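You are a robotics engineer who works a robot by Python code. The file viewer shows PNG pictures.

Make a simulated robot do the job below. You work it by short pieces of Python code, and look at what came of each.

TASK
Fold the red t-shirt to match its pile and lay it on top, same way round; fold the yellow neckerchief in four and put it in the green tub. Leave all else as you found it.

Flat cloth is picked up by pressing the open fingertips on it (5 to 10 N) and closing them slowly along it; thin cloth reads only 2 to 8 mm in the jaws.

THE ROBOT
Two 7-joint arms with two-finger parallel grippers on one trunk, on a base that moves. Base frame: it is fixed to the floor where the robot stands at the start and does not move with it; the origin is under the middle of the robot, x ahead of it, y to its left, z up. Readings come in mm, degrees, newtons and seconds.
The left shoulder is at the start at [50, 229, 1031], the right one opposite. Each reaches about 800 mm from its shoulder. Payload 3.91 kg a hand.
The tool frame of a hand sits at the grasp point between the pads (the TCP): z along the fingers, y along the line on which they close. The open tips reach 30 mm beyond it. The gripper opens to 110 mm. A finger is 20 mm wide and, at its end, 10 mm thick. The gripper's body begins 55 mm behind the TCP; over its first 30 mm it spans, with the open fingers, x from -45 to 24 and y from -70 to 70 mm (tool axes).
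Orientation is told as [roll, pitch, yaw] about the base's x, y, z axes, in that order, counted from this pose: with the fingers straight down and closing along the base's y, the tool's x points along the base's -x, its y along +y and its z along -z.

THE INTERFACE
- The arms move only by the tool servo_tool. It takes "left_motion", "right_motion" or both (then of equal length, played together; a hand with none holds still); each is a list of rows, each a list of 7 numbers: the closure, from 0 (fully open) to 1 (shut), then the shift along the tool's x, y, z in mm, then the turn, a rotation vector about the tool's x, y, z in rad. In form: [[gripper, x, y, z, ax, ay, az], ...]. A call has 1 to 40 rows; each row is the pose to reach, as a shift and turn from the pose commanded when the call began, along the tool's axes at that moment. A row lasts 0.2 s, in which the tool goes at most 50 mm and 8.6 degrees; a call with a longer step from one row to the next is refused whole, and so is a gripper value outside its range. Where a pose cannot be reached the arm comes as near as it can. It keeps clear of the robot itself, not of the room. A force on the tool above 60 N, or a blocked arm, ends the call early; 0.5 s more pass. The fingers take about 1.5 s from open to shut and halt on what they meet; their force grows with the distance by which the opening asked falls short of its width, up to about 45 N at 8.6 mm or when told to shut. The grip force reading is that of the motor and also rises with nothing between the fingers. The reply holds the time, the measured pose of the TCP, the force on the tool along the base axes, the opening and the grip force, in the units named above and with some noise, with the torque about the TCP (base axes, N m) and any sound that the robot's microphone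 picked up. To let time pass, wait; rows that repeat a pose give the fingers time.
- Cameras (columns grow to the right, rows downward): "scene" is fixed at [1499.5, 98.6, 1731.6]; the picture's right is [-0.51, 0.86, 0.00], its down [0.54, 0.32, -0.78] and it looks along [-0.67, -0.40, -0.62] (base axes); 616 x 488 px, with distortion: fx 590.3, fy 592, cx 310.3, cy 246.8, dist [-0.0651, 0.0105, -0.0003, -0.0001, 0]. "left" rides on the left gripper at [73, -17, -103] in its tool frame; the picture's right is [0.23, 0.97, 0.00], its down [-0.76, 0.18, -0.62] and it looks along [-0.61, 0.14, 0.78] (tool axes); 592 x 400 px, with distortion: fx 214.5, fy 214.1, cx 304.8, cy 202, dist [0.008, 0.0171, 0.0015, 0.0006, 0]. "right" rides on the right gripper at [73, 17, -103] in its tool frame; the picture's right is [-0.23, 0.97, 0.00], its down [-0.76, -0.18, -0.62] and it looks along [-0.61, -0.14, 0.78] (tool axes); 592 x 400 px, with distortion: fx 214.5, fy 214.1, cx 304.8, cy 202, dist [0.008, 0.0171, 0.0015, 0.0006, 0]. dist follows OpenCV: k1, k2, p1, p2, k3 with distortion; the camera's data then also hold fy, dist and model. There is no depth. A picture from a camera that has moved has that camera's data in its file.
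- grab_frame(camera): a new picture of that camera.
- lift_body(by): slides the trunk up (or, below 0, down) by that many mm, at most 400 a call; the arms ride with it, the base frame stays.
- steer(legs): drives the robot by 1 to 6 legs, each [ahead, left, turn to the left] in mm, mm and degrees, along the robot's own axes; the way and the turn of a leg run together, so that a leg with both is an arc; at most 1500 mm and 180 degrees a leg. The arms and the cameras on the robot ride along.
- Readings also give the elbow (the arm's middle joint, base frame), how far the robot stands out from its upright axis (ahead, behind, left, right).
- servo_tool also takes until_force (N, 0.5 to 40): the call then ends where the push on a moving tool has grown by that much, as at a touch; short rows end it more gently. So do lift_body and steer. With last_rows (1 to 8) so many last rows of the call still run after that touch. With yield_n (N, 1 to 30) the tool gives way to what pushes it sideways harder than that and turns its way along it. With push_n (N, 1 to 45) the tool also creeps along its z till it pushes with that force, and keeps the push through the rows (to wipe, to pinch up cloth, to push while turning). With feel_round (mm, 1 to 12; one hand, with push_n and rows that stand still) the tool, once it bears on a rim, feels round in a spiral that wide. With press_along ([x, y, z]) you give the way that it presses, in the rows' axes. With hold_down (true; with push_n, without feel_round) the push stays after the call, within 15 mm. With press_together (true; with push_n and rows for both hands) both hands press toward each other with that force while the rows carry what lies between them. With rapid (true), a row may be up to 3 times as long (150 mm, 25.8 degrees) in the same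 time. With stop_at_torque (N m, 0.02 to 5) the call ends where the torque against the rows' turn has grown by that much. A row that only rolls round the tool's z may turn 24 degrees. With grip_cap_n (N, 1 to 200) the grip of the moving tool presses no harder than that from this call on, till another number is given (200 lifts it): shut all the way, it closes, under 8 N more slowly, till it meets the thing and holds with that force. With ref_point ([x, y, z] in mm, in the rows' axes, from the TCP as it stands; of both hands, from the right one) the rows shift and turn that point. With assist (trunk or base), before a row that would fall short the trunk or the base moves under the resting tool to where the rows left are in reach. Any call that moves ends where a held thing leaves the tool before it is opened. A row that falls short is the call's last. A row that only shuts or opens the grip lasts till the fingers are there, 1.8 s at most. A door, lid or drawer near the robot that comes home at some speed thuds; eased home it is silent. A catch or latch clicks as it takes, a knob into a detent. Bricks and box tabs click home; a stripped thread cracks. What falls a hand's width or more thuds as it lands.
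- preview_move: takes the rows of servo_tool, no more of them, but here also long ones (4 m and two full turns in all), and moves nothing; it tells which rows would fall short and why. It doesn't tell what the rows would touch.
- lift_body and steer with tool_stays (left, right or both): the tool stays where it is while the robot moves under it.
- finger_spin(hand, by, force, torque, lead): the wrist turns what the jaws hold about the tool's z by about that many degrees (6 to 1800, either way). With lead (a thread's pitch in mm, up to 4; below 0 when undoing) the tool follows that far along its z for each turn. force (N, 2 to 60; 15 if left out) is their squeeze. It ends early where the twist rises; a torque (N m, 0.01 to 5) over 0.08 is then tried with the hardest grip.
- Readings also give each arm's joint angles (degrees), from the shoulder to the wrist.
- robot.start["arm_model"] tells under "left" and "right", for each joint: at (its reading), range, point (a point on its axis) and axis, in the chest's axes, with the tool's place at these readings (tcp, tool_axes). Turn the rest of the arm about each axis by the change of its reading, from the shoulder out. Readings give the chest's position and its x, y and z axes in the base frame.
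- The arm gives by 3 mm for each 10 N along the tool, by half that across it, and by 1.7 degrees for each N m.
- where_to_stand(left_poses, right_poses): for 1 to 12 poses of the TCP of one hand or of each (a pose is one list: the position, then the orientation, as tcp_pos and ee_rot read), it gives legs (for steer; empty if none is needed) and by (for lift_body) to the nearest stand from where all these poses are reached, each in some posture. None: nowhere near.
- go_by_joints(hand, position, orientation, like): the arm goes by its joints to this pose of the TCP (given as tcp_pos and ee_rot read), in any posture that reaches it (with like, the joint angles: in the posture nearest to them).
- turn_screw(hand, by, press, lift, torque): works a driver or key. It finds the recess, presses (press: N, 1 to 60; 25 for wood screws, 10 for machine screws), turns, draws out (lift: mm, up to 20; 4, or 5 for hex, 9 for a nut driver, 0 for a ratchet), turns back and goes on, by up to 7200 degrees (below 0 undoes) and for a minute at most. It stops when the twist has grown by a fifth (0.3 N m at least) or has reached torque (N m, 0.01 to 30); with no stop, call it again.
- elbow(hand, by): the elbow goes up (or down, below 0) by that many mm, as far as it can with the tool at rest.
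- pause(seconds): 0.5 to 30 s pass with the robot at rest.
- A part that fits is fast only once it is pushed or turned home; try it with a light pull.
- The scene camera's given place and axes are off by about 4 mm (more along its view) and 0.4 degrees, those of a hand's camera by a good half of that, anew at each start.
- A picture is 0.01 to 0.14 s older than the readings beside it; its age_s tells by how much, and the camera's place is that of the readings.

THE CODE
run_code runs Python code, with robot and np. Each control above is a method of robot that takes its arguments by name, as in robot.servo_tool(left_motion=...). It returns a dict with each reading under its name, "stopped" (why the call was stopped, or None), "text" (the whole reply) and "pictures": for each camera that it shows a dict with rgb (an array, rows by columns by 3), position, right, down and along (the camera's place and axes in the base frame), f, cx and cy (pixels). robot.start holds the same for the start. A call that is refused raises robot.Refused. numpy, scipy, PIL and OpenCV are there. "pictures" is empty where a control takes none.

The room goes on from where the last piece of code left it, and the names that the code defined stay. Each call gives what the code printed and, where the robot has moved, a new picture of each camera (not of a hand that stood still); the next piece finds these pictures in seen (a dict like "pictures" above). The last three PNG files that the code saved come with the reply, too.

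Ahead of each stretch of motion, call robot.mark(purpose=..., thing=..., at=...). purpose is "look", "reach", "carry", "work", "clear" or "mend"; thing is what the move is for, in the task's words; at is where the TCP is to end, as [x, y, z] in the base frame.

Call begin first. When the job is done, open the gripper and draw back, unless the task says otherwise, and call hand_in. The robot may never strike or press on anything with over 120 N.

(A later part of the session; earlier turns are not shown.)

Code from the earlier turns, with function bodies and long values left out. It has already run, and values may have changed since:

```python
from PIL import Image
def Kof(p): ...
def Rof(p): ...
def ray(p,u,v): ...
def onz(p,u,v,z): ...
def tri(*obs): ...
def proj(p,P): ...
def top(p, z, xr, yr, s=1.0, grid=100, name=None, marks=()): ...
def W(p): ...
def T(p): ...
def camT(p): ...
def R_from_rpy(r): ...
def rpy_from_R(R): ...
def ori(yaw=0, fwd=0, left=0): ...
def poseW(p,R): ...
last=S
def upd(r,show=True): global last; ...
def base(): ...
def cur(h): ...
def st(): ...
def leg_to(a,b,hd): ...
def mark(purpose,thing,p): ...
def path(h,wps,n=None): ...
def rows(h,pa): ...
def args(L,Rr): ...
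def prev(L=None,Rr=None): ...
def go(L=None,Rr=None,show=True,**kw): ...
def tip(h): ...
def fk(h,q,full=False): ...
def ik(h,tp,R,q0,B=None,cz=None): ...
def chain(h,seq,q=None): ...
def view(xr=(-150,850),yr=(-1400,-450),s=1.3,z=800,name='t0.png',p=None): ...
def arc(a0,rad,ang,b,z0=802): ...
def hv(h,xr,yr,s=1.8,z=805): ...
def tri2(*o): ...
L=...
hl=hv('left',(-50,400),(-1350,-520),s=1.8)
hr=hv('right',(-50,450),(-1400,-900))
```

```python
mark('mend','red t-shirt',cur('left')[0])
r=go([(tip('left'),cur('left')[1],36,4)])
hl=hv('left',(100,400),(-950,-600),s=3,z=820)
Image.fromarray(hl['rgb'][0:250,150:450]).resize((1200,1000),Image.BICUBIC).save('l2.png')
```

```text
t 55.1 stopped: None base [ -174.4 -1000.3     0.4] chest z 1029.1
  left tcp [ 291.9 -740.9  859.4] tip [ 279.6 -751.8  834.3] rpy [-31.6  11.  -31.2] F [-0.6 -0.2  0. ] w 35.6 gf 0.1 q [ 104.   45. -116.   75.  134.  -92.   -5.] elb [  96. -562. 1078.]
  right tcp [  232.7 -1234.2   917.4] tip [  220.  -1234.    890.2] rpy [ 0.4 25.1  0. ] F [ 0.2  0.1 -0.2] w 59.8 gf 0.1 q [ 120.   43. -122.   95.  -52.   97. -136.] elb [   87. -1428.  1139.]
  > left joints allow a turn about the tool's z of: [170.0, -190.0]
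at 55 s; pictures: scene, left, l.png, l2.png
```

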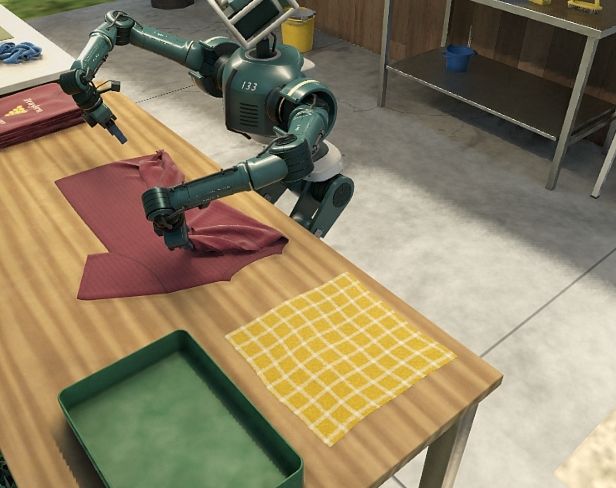

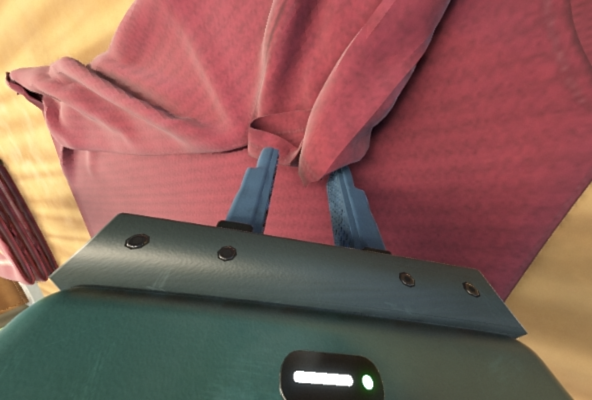

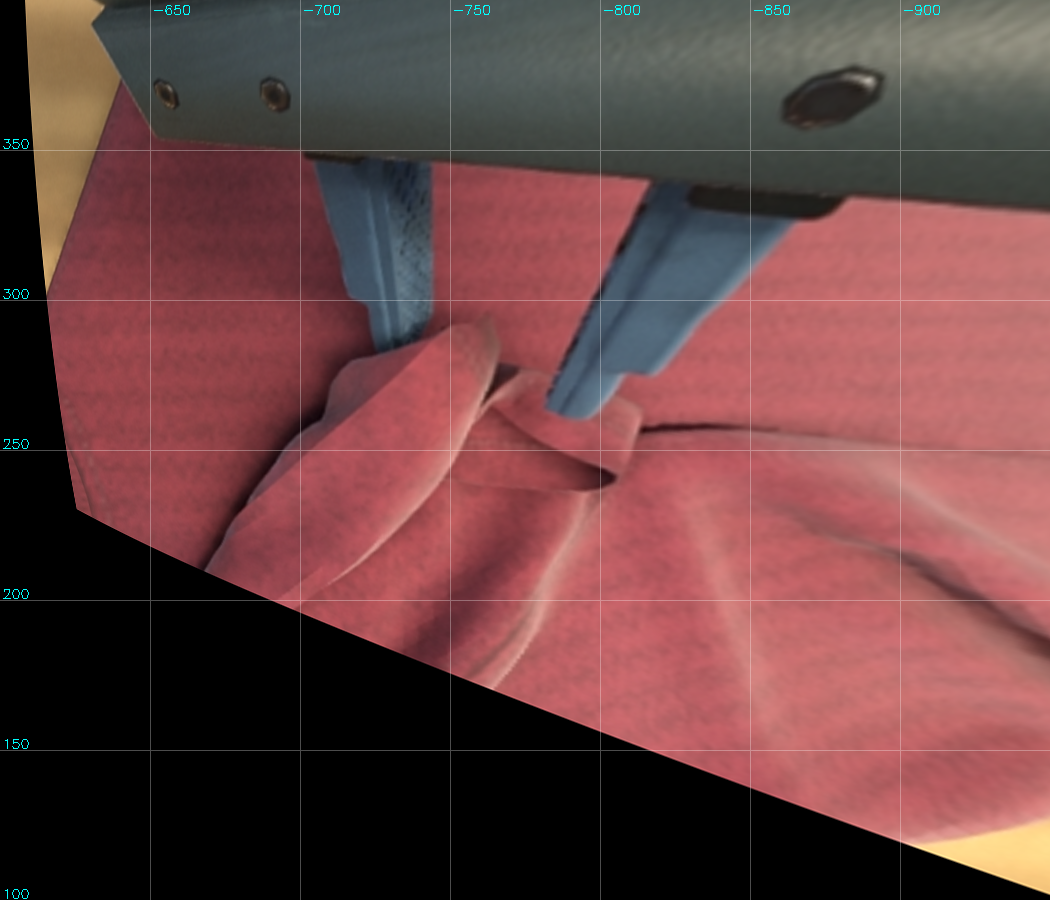

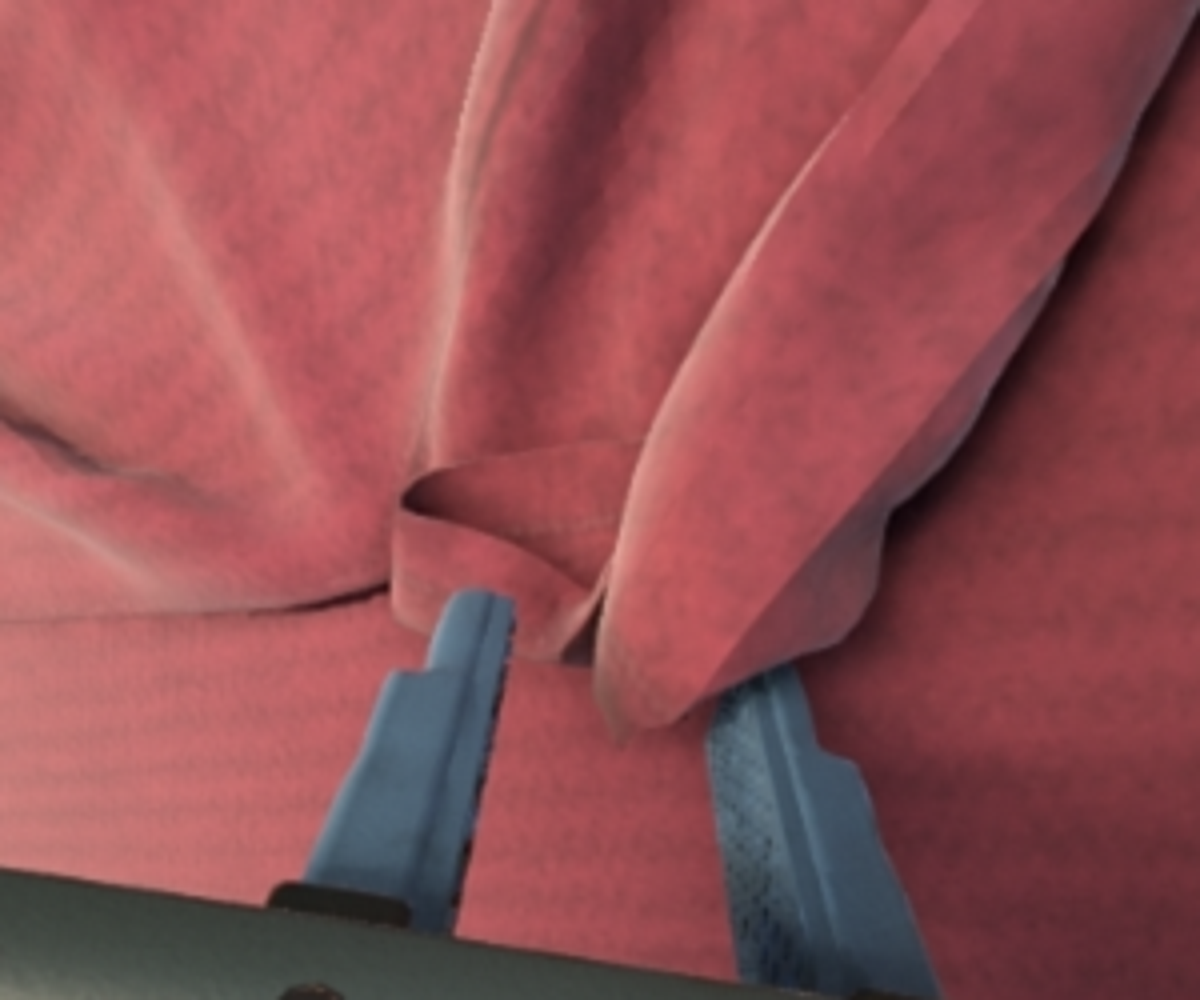

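```python
Rl=cur('left')[1];t=tip('left')+8*Rl[:,0]-4*Rl[:,2]+2*Rl[:,1]
r=go([(t,Rl,30,2),(t,Rl,0,4),(t,Rl,0,1)])
if last['left_grip_width']>0.8:
    r=go([([275,-738,885],ori(-20,-30,-15),0,4)])
hl=hv('left',(100,400),(-950,-600),s=3,z=820)
Image.fromarray(hl['rgb'][0:250,150:450]).resize((1200,1000),Image.BICUBIC).save('l2.png')
```

```text
t 57.3 stopped: None base [ -174.4 -1000.3     0.4] chest z 1029.1
  left tcp [ 288.2 -733.8  863.8] tip [ 276.  -744.7  838.7] rpy [-31.5  10.9 -31.2] F [-0.6 -0.3 -0.1] w 3.1 gf 38.4 q [ 105.   47. -116.   76.  134.  -92.   -5.] elb [  91. -556. 1079.]
  right tcp [  232.7 -1234.2   917.4] tip [  220.  -1234.    890.2] rpy [ 0.4 25.1  0. ] F [-0.2  0.  -0.3] w 59.8 gf 0.0 q [ 120.   43. -122.   95.  -52.   97. -136.] elb [   87. -1428.  1139.]
  > left joints allow a turn about the tool's z of: [170.0, -190.0]
t 58.5 stopped: None base [ -174.4 -1000.3     0.4] chest z 1029.2
  left tcp [ 289.5 -730.3  910.1] tip [ 274.6 -737.8  885.2] rpy [-26.   22.4 -25.2] F [-0.7 -0.5 -0.4] w 3.1 gf 38.1 q [ 111.   41. -120.   71.  136. -103.    5.] elb [ 104. -580. 1108.]
  right tcp [  232.7 -1234.1   917.4] tip [  220.  -1233.9   890.2] rpy [ 0.4 25.1  0. ] F [-0.  -0.2 -0.4] w 59.8 gf 0.1 q [ 120.   43. -122.   95.  -52.   97. -136.] elb [   87. -1428.  1139.]
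  > left joints allow a turn about the tool's z of: [180.0, -180.0]
at 59 s; pictures: scene, left, l.png, l2.png
```

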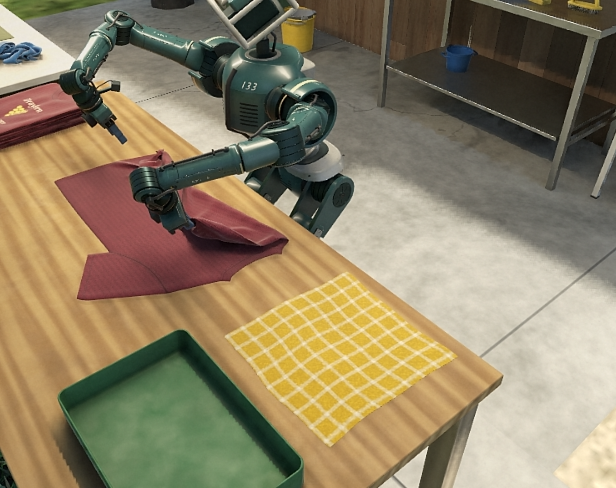

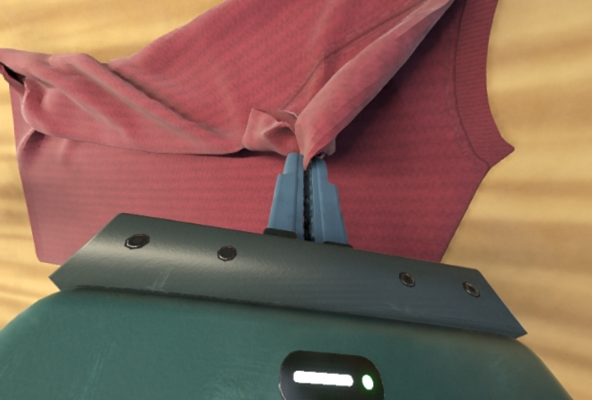

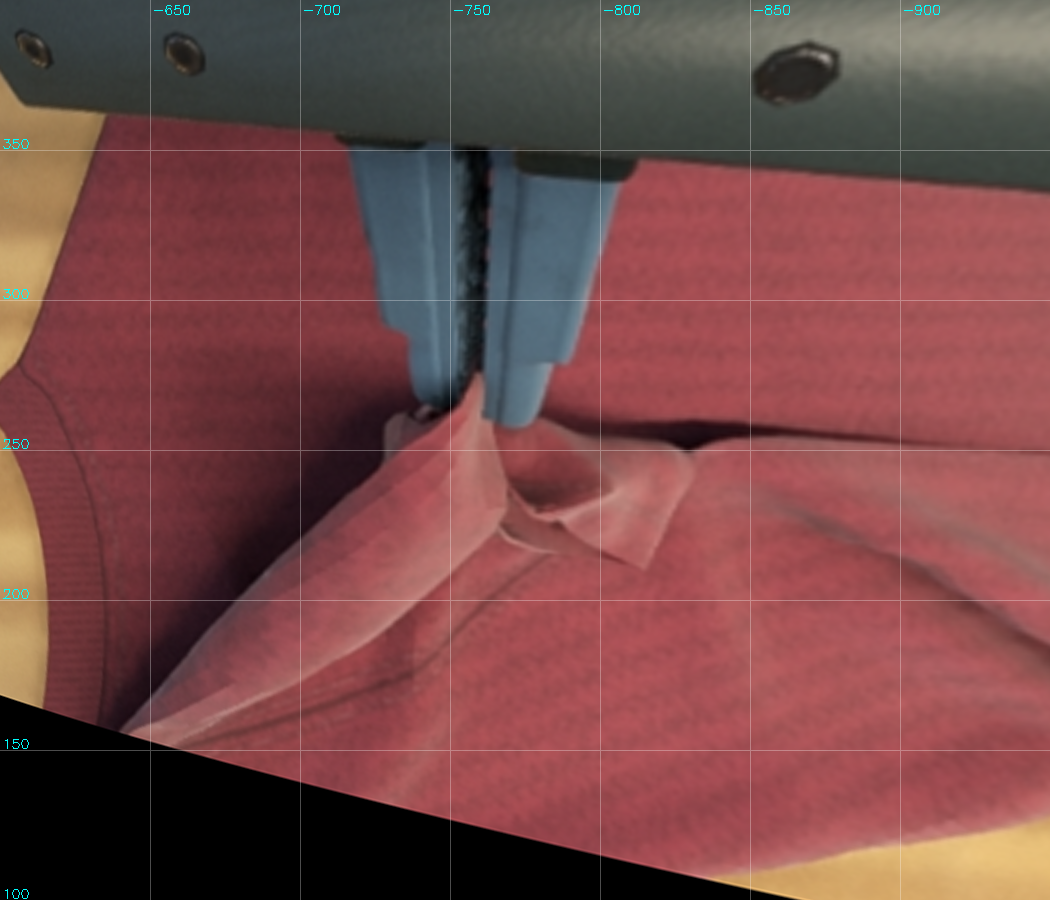

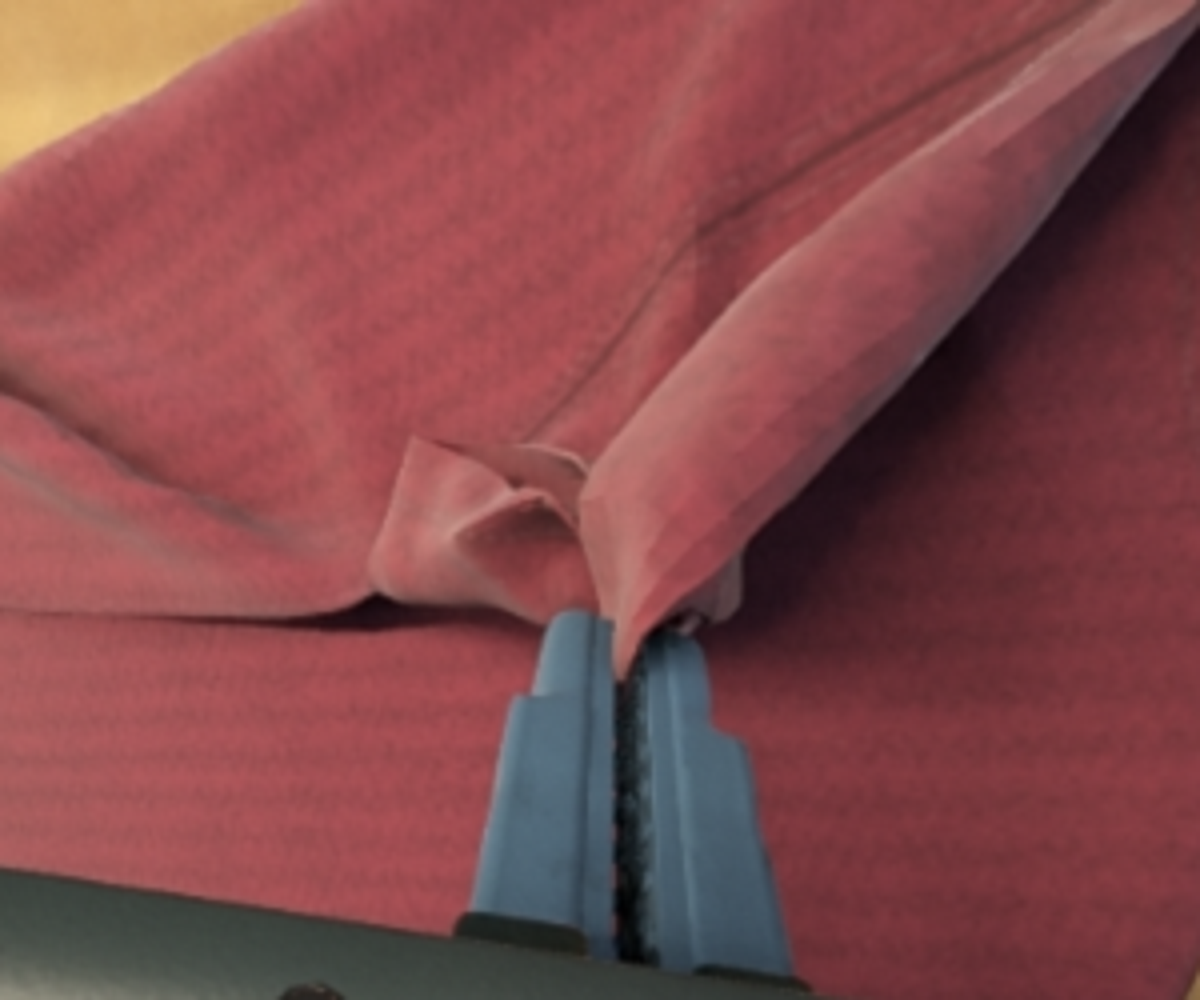

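```python
hr=hv('right',(50,300),(-1350,-1050),s=4,z=805)
v=view(xr=(50,300),yr=(-1350,-1050),s=4,z=805)
top(hl,805,(50,300),(-1350,-1050),4,grid=50,name='l.png')
print(hr['position'],hl['position'])
```

```text
[  210.9 -1218.1  1041.1] [ 275.1 -690.7 1030.8]
at 59 s; pictures: r.png, t0.png, l.png
```

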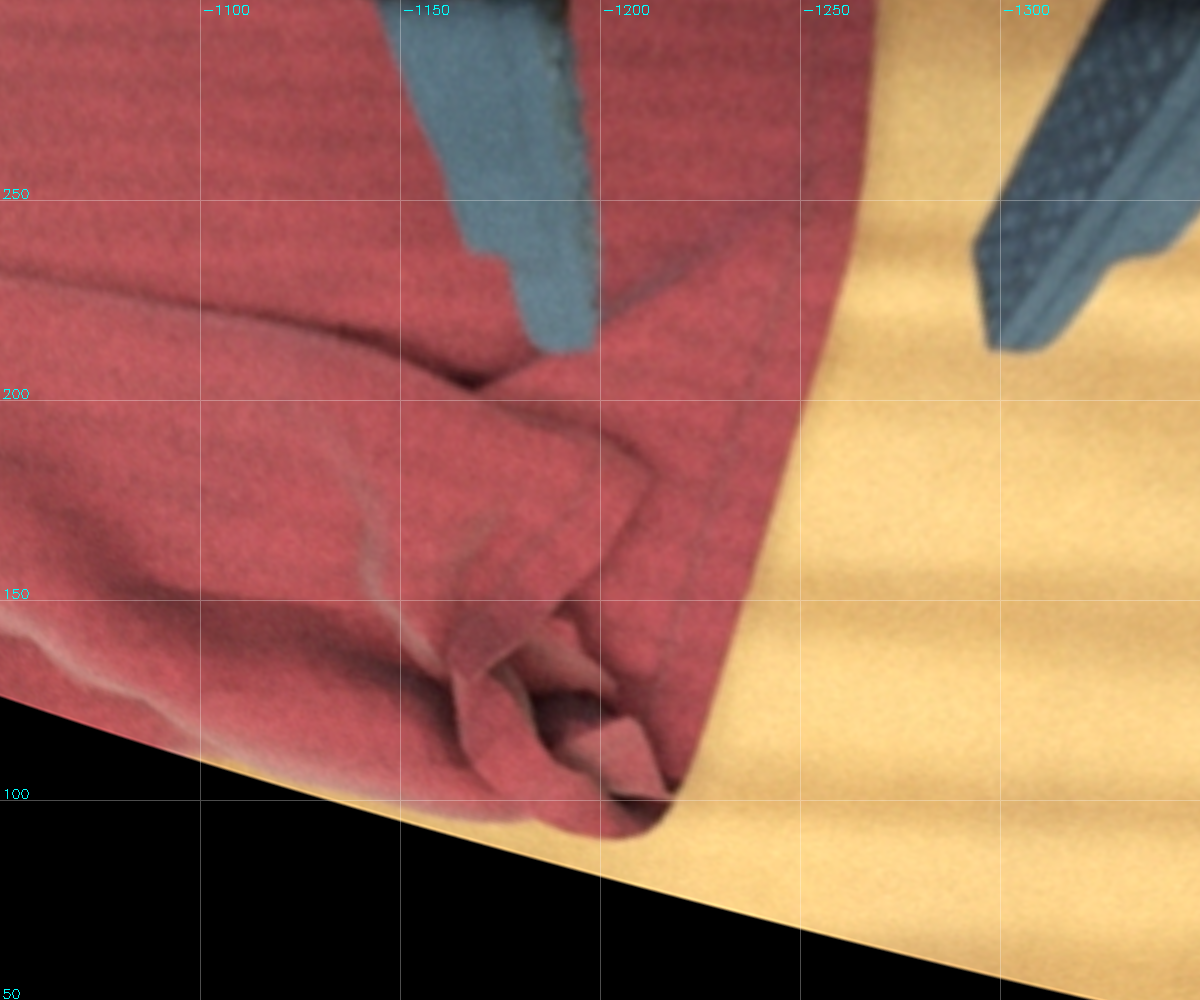

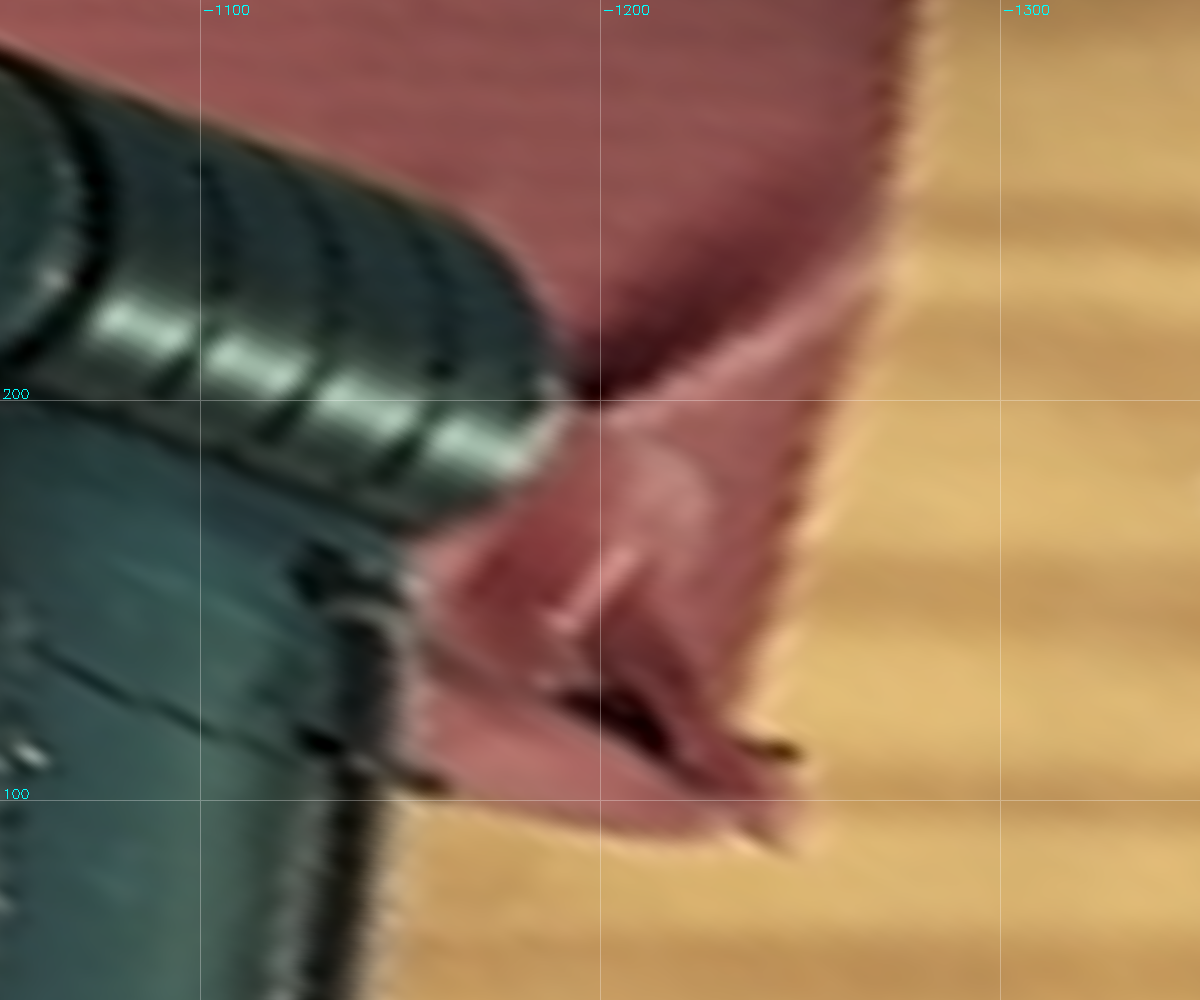

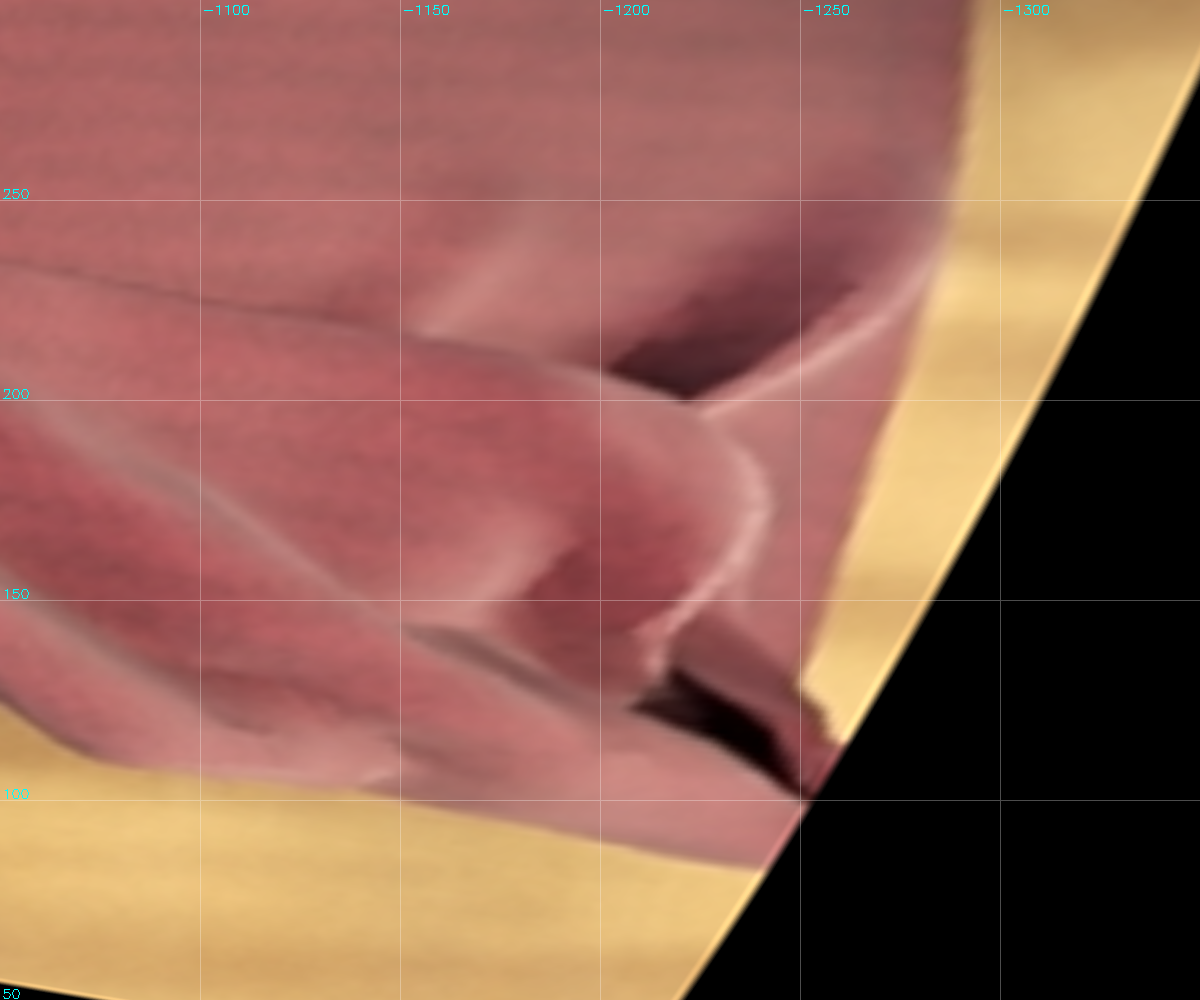

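```python
hr0=hr
mark('mend','red t-shirt',[172,-1200,835])
Rr=[([185,-1205,865],ori(-70,2),44,10),([177,-1200,832],ori(-88,10),42,4)]
prev(None,Rr);r=go(None,Rr)
hr=hv('right',(50,300),(-1350,-1050),s=4,z=805);print(hr['position'])
```

```text
right_motion 14 max step 10.5 7.4
every row is in reach
t 62.0 stopped: None base [ -174.4 -1000.3     0.4] chest z 1029.3
  left tcp [ 289.5 -730.6  909.8] tip [ 274.7 -738.1  884.9] rpy [-26.   22.3 -25.3] F [-0.8 -0.5 -0.3] w 3.1 gf 37.9 q [ 111.   41. -120.   71.  136. -103.    5.] elb [ 104. -580. 1108.]
  right tcp [  172.2 -1200.1   861. ] tip [  177.5 -1200.1   831.5] rpy [ 10.   -0.4 -88. ] F [-0.1  0.4 -0.1] w 43.7 gf 0.0 q [ 124.   55. -123.  136.  -90.   72.  -15.] elb [   42. -1473.  1128.]
  > right joints allow a turn about the tool's z of: [180.0, -150.0]
[  169.2 -1126.5   964.5]
at 62 s; pictures: scene, right, r.png
```

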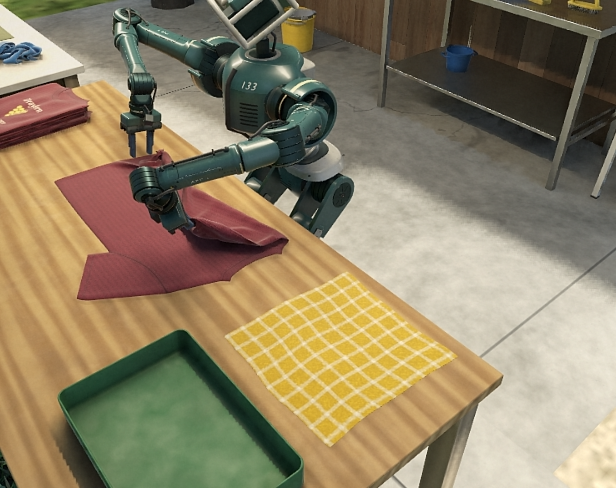

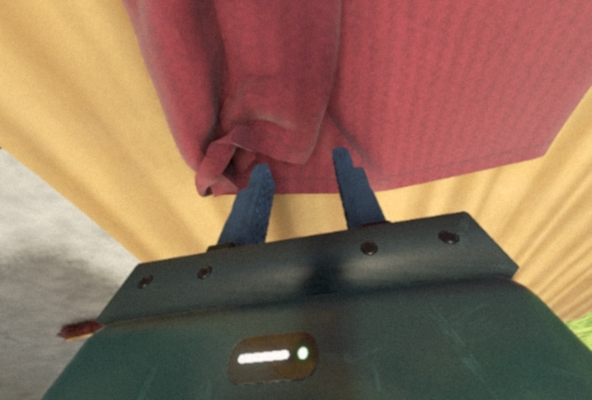

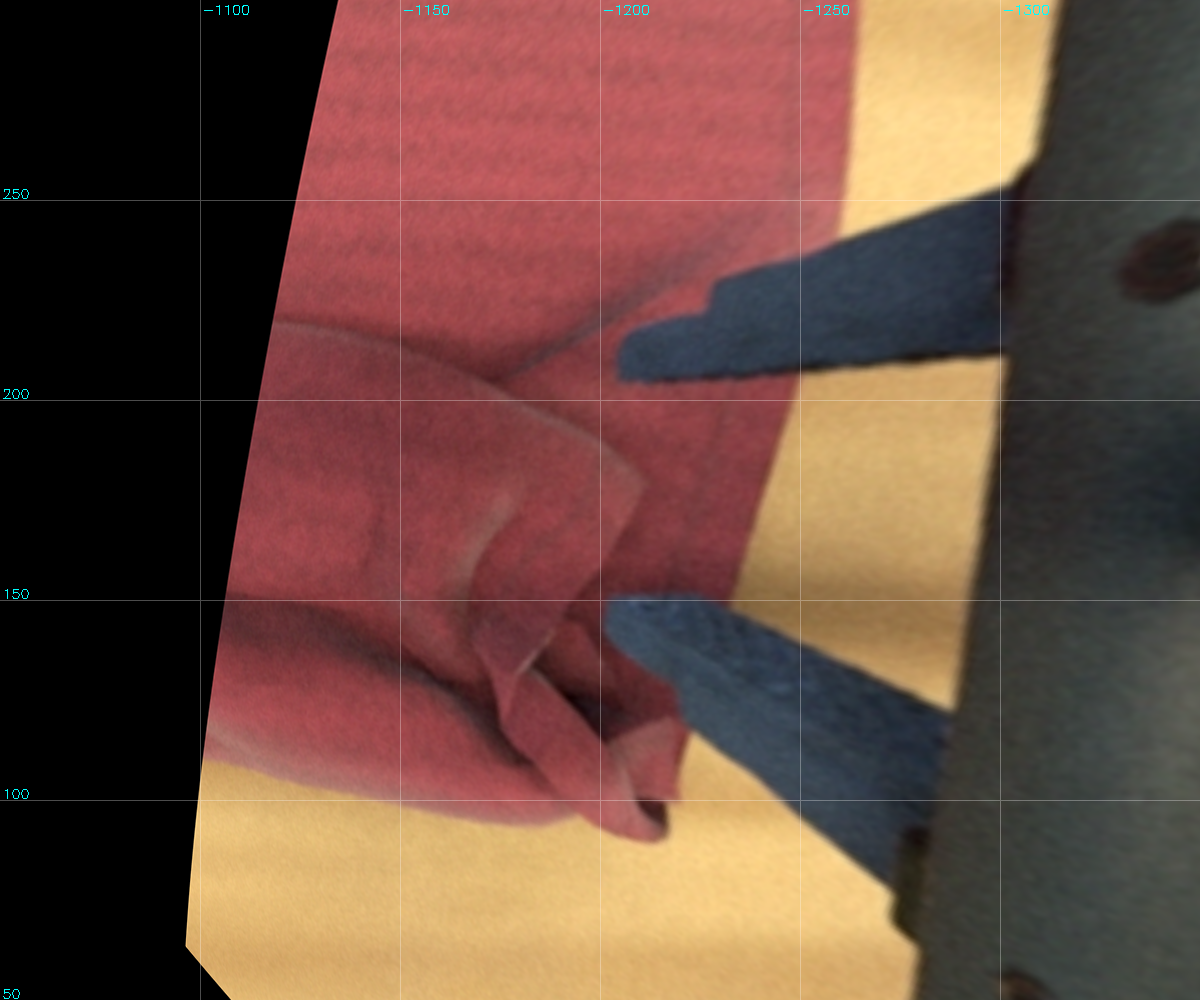

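```python
o=ori(-88,3)
r=go(None,[([174,-1197,810],o,46,3),([174,-1197,800],o,46,3)],until_force=2)
t=tip('right')
r=go(None,[(t+[4,0,0],o,0,8),(t+[4,0,0],o,0,1)])
if last['right_grip_width']>0.8:
    r=go(None,[([168,-1205,835],o,0,3)])
hr=hv('right',(50,300),(-1350,-1050),s=4,z=805)
```

```text
t 64.0 stopped: stopped in row 6 (right hand): the force on the tool changed by as much as was asked; the commanded pose now lies on the row's line, as far along as the tool got base [ -174.4 -1000.3     0.4] chest z 1029.2
  left tcp [ 289.5 -730.5  909.7] tip [ 274.6 -738.   884.8] rpy [-26.   22.3 -25.3] F [-0.6 -0.5 -0.3] w 3.1 gf 37.8 q [ 111.   41. -120.   71.  136. -103.    5.] elb [ 104. -580. 1108.]
  right tcp [  172.1 -1197.1   834.8] tip [  173.6 -1197.    804.8] rpy [  2.9   0.  -88. ] F [ 0.1 -0.1  0.9] w 45.6 gf 0.0 q [ 119.   52. -124.  131.  -86.   70.  -18.] elb [   60. -1463.  1118.]
  > right joints allow a turn about the tool's z of: [190.0, -150.0]
  > stopped in row 6 (right hand): the force on the tool changed by as much as was asked; the commanded pose now lies on the row's line, as far along as the tool got
t 67.5 stopped: None base [ -174.4 -1000.3     0.4] chest z 1029.3
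  left tcp [ 289.6 -730.5  909.8] tip [ 274.8 -738.1  884.9] rpy [-26.   22.3 -25.3] F [-0.7 -0.5 -0.3] w 3.1 gf 38.0 q [ 111.   41. -120.   71.  136. -103.    5.] elb [ 104. -580. 1108.]
  right tcp [  175.  -1197.2   834.3] tip [  176.7 -1197.3   804.3] rpy [  3.1  -0.3 -87.9] F [0.3 0.1 0.5] w 3.4 gf 30.3 q [ 119.   52. -124.  131.  -86.   71.  -18.] elb [   61. -1463.  1118.]
  > right joints allow a turn about the tool's z of: [190.0, -150.0]
t 68.5 stopped: None base [ -174.4 -1000.3     0.4] chest z 1029.3
  left tcp [ 289.6 -730.5  909.7] tip [ 274.8 -738.1  884.8] rpy [-26.   22.3 -25.3] F [-0.7 -0.6 -0.3] w 3.1 gf 38.1 q [ 111.   41. -120.   71.  136. -103.    5.] elb [ 104. -580. 1108.]
  right tcp [  166.1 -1204.5   865.1] tip [  167.7 -1204.5   835.1] rpy [  3.1  -0.2 -88.3] F [ 0.2 -0.  -0.2] w 3.4 gf 30.4 q [ 123.   56. -121.  133.  -82.   75.  -20.] elb [   42. -1474.  1124.]
  > right joints allow a turn about the tool's z of: [190.0, -150.0]
at 69 s; pictures: scene, right, r.png
```

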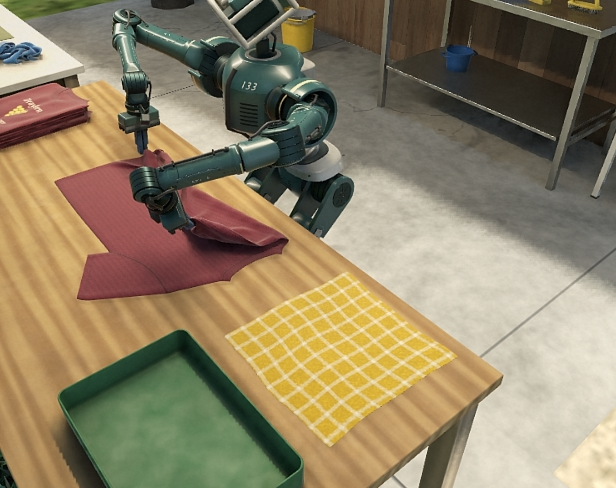

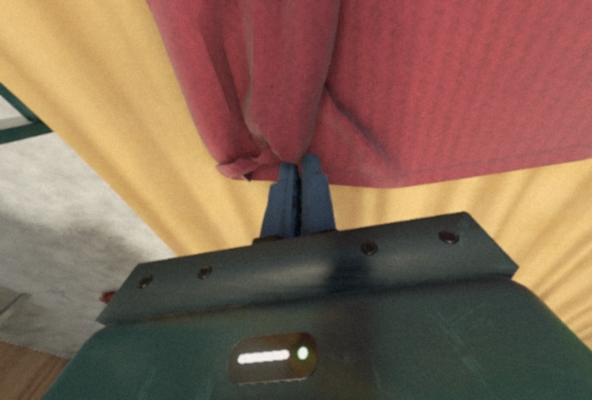

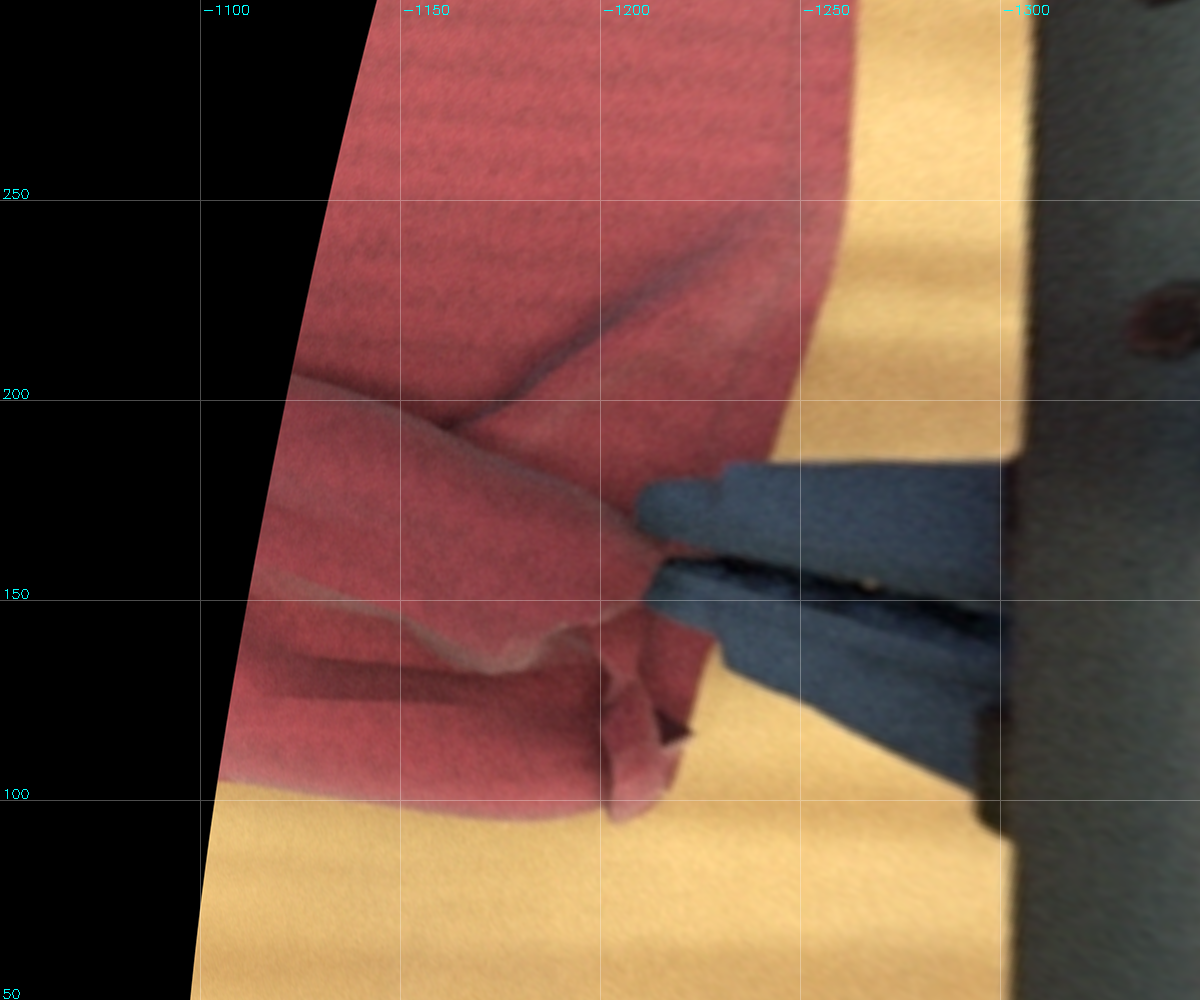

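```python
mark('mend','red t-shirt',[90,-750,1040])
L=[([215,-744,975],ori(-15,-15,-8),0,4),([85,-750,1015],ori(0,5,0),0,5)]
Rr=[([145,-1235,880],ori(-88,10),0,4),([115,-1255,900],ori(-88,0),0,5)]
prev(L,Rr)
chain('right',[([115,-1255,900],ori(-88,0)),([125,-1255,905],ori(-88,-10))])
```

```text
left_motion 9 max step 33.2 5.2
right_motion 9 max step 17.8 2.0
every row is in reach
right [  115 -1255   900] err 0.0 [ 131.   72. -113.  137.  -69.   92.  -28.] elb [  -29. -1517.  1100.]
right [  125 -1255   905] err 0.0 [ 128.   66. -113.  128.  -62.   96.  -32.] elb [   -2. -1504.  1111.]
at 69 s; pictures: scene
```

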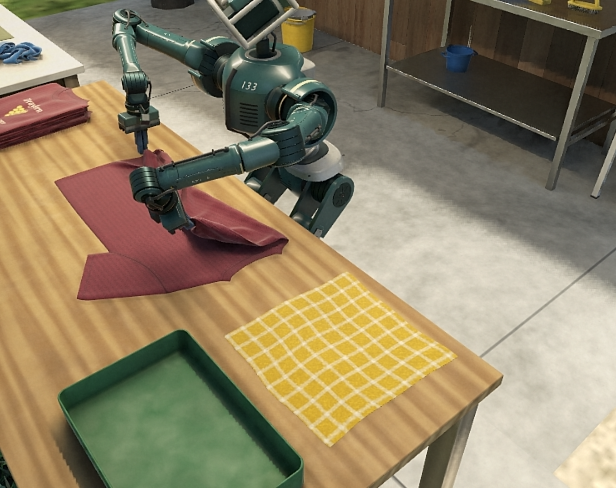

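```python
r=go(L[:1],Rr[:1])
hl=hv('left',(100,400),(-950,-600),s=3,z=820)
Image.fromarray(hl['rgb'][0:250,50:450]).resize((1600,1000),Image.BICUBIC).save('l.png')
```

```text
t 70.3 stopped: None base [ -174.4 -1000.3     0.4] chest z 1029.3
  left tcp [ 222.4 -740.  1003.5] tip [ 214.7 -744.1  974.8] rpy [-11.7  12.3 -16.3] F [-0.5 -0.7 -0.5] w 3.1 gf 38.2 q [ 132.   52. -118.   98.  131. -100.   27.] elb [  30. -537. 1158.]
  right tcp [  141.3 -1235.5   909.5] tip [  146.3 -1235.6   879.9] rpy [  9.5  -0.4 -88.1] F [0.1 0.6 0. ] w 3.4 gf 29.8 q [ 132.   68. -118.  141.  -81.   83.  -22.] elb [  -15. -1509.  1112.]
  > left joints allow a turn about the tool's z of: [210.0, -150.0]
  > right joints allow a turn about the tool's z of: [190.0, -150.0]
at 71 s; pictures: scene, right, left, l.png
```

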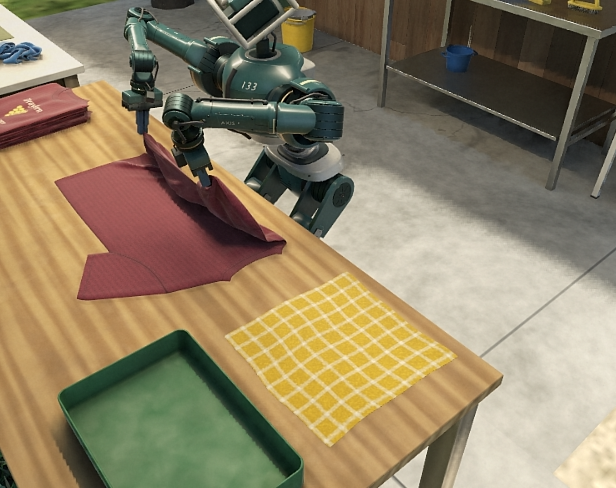

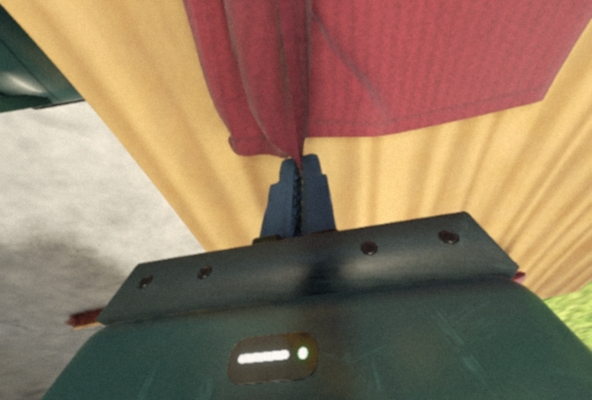

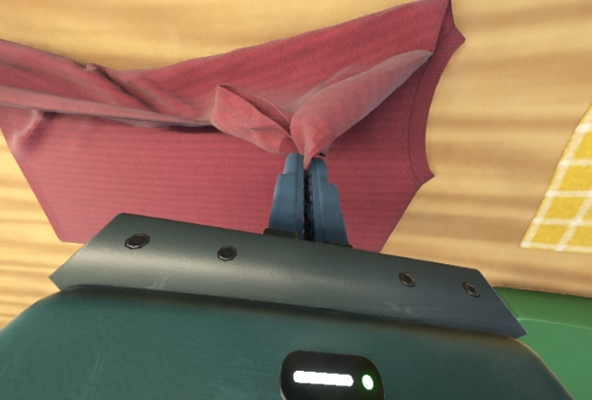

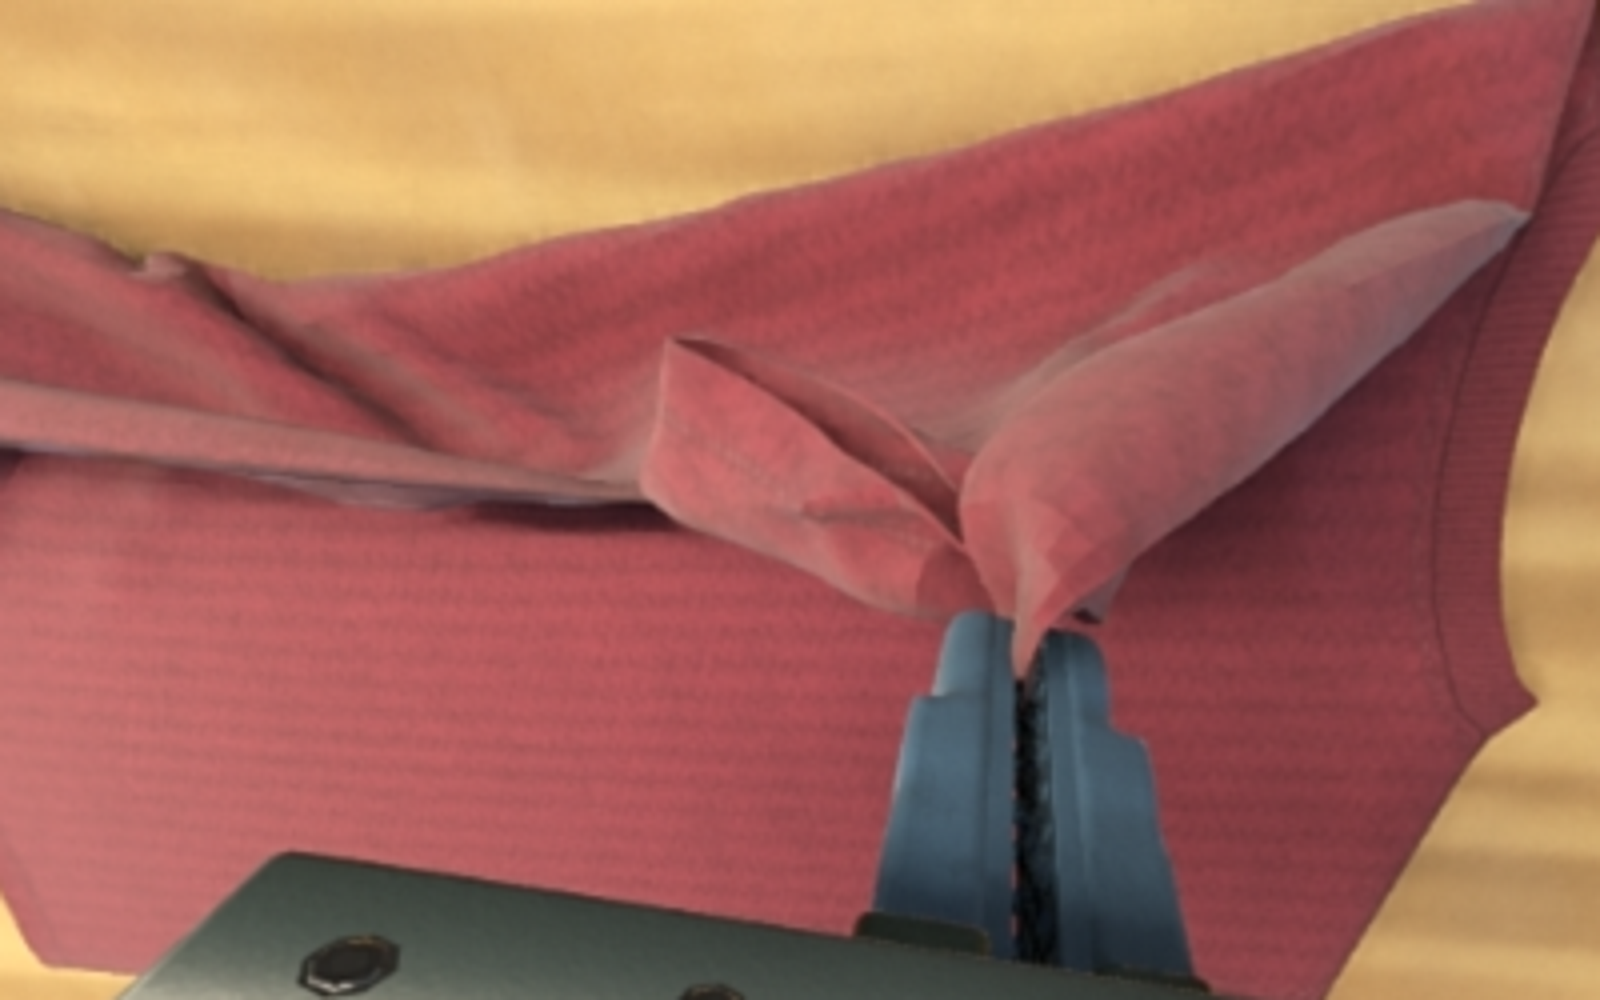

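```python
r=go(L[1:],Rr[1:])
hl=hv('left',(100,400),(-950,-600),s=3,z=820)
Image.fromarray(hl['rgb'][0:250,50:450]).resize((1600,1000),Image.BICUBIC).save('l.png')
v=view(xr=(-100,620),z=800)
Image.fromarray(v['rgb'][90:310,110:330]).resize((1320,1320),Image.BICUBIC).save('s.png')
```

```text
t 72.5 stopped: None base [ -174.4 -1000.3     0.4] chest z 1028.9
  left tcp [  82.7 -750.6 1044.9] tip [  85.4 -750.6 1015. ] rpy [ 0.1 -5.1 -0.1] F [ 0.5 -0.5 -0.4] w 3.1 gf 37.4 q [ 154.   67. -109.  132.  130. -102.   65.] elb [ -63. -493. 1150.]
  right tcp [  114.4 -1255.8   930.2] tip [  114.6 -1255.6   900.2] rpy [  0.4   0.4 -87.8] F [-0.   0.6 -0.1] w 3.4 gf 30.0 q [ 137.   72. -118.  138.  -68.   91.  -29.] elb [  -37. -1517.  1107.]
  > left joints allow a turn about the tool's z of: [240.0, -110.0]
  > right joints allow a turn about the tool's z of: [200.0, -140.0]
at 73 s; pictures: scene, right, left, l.png, t0.png, s.png
```

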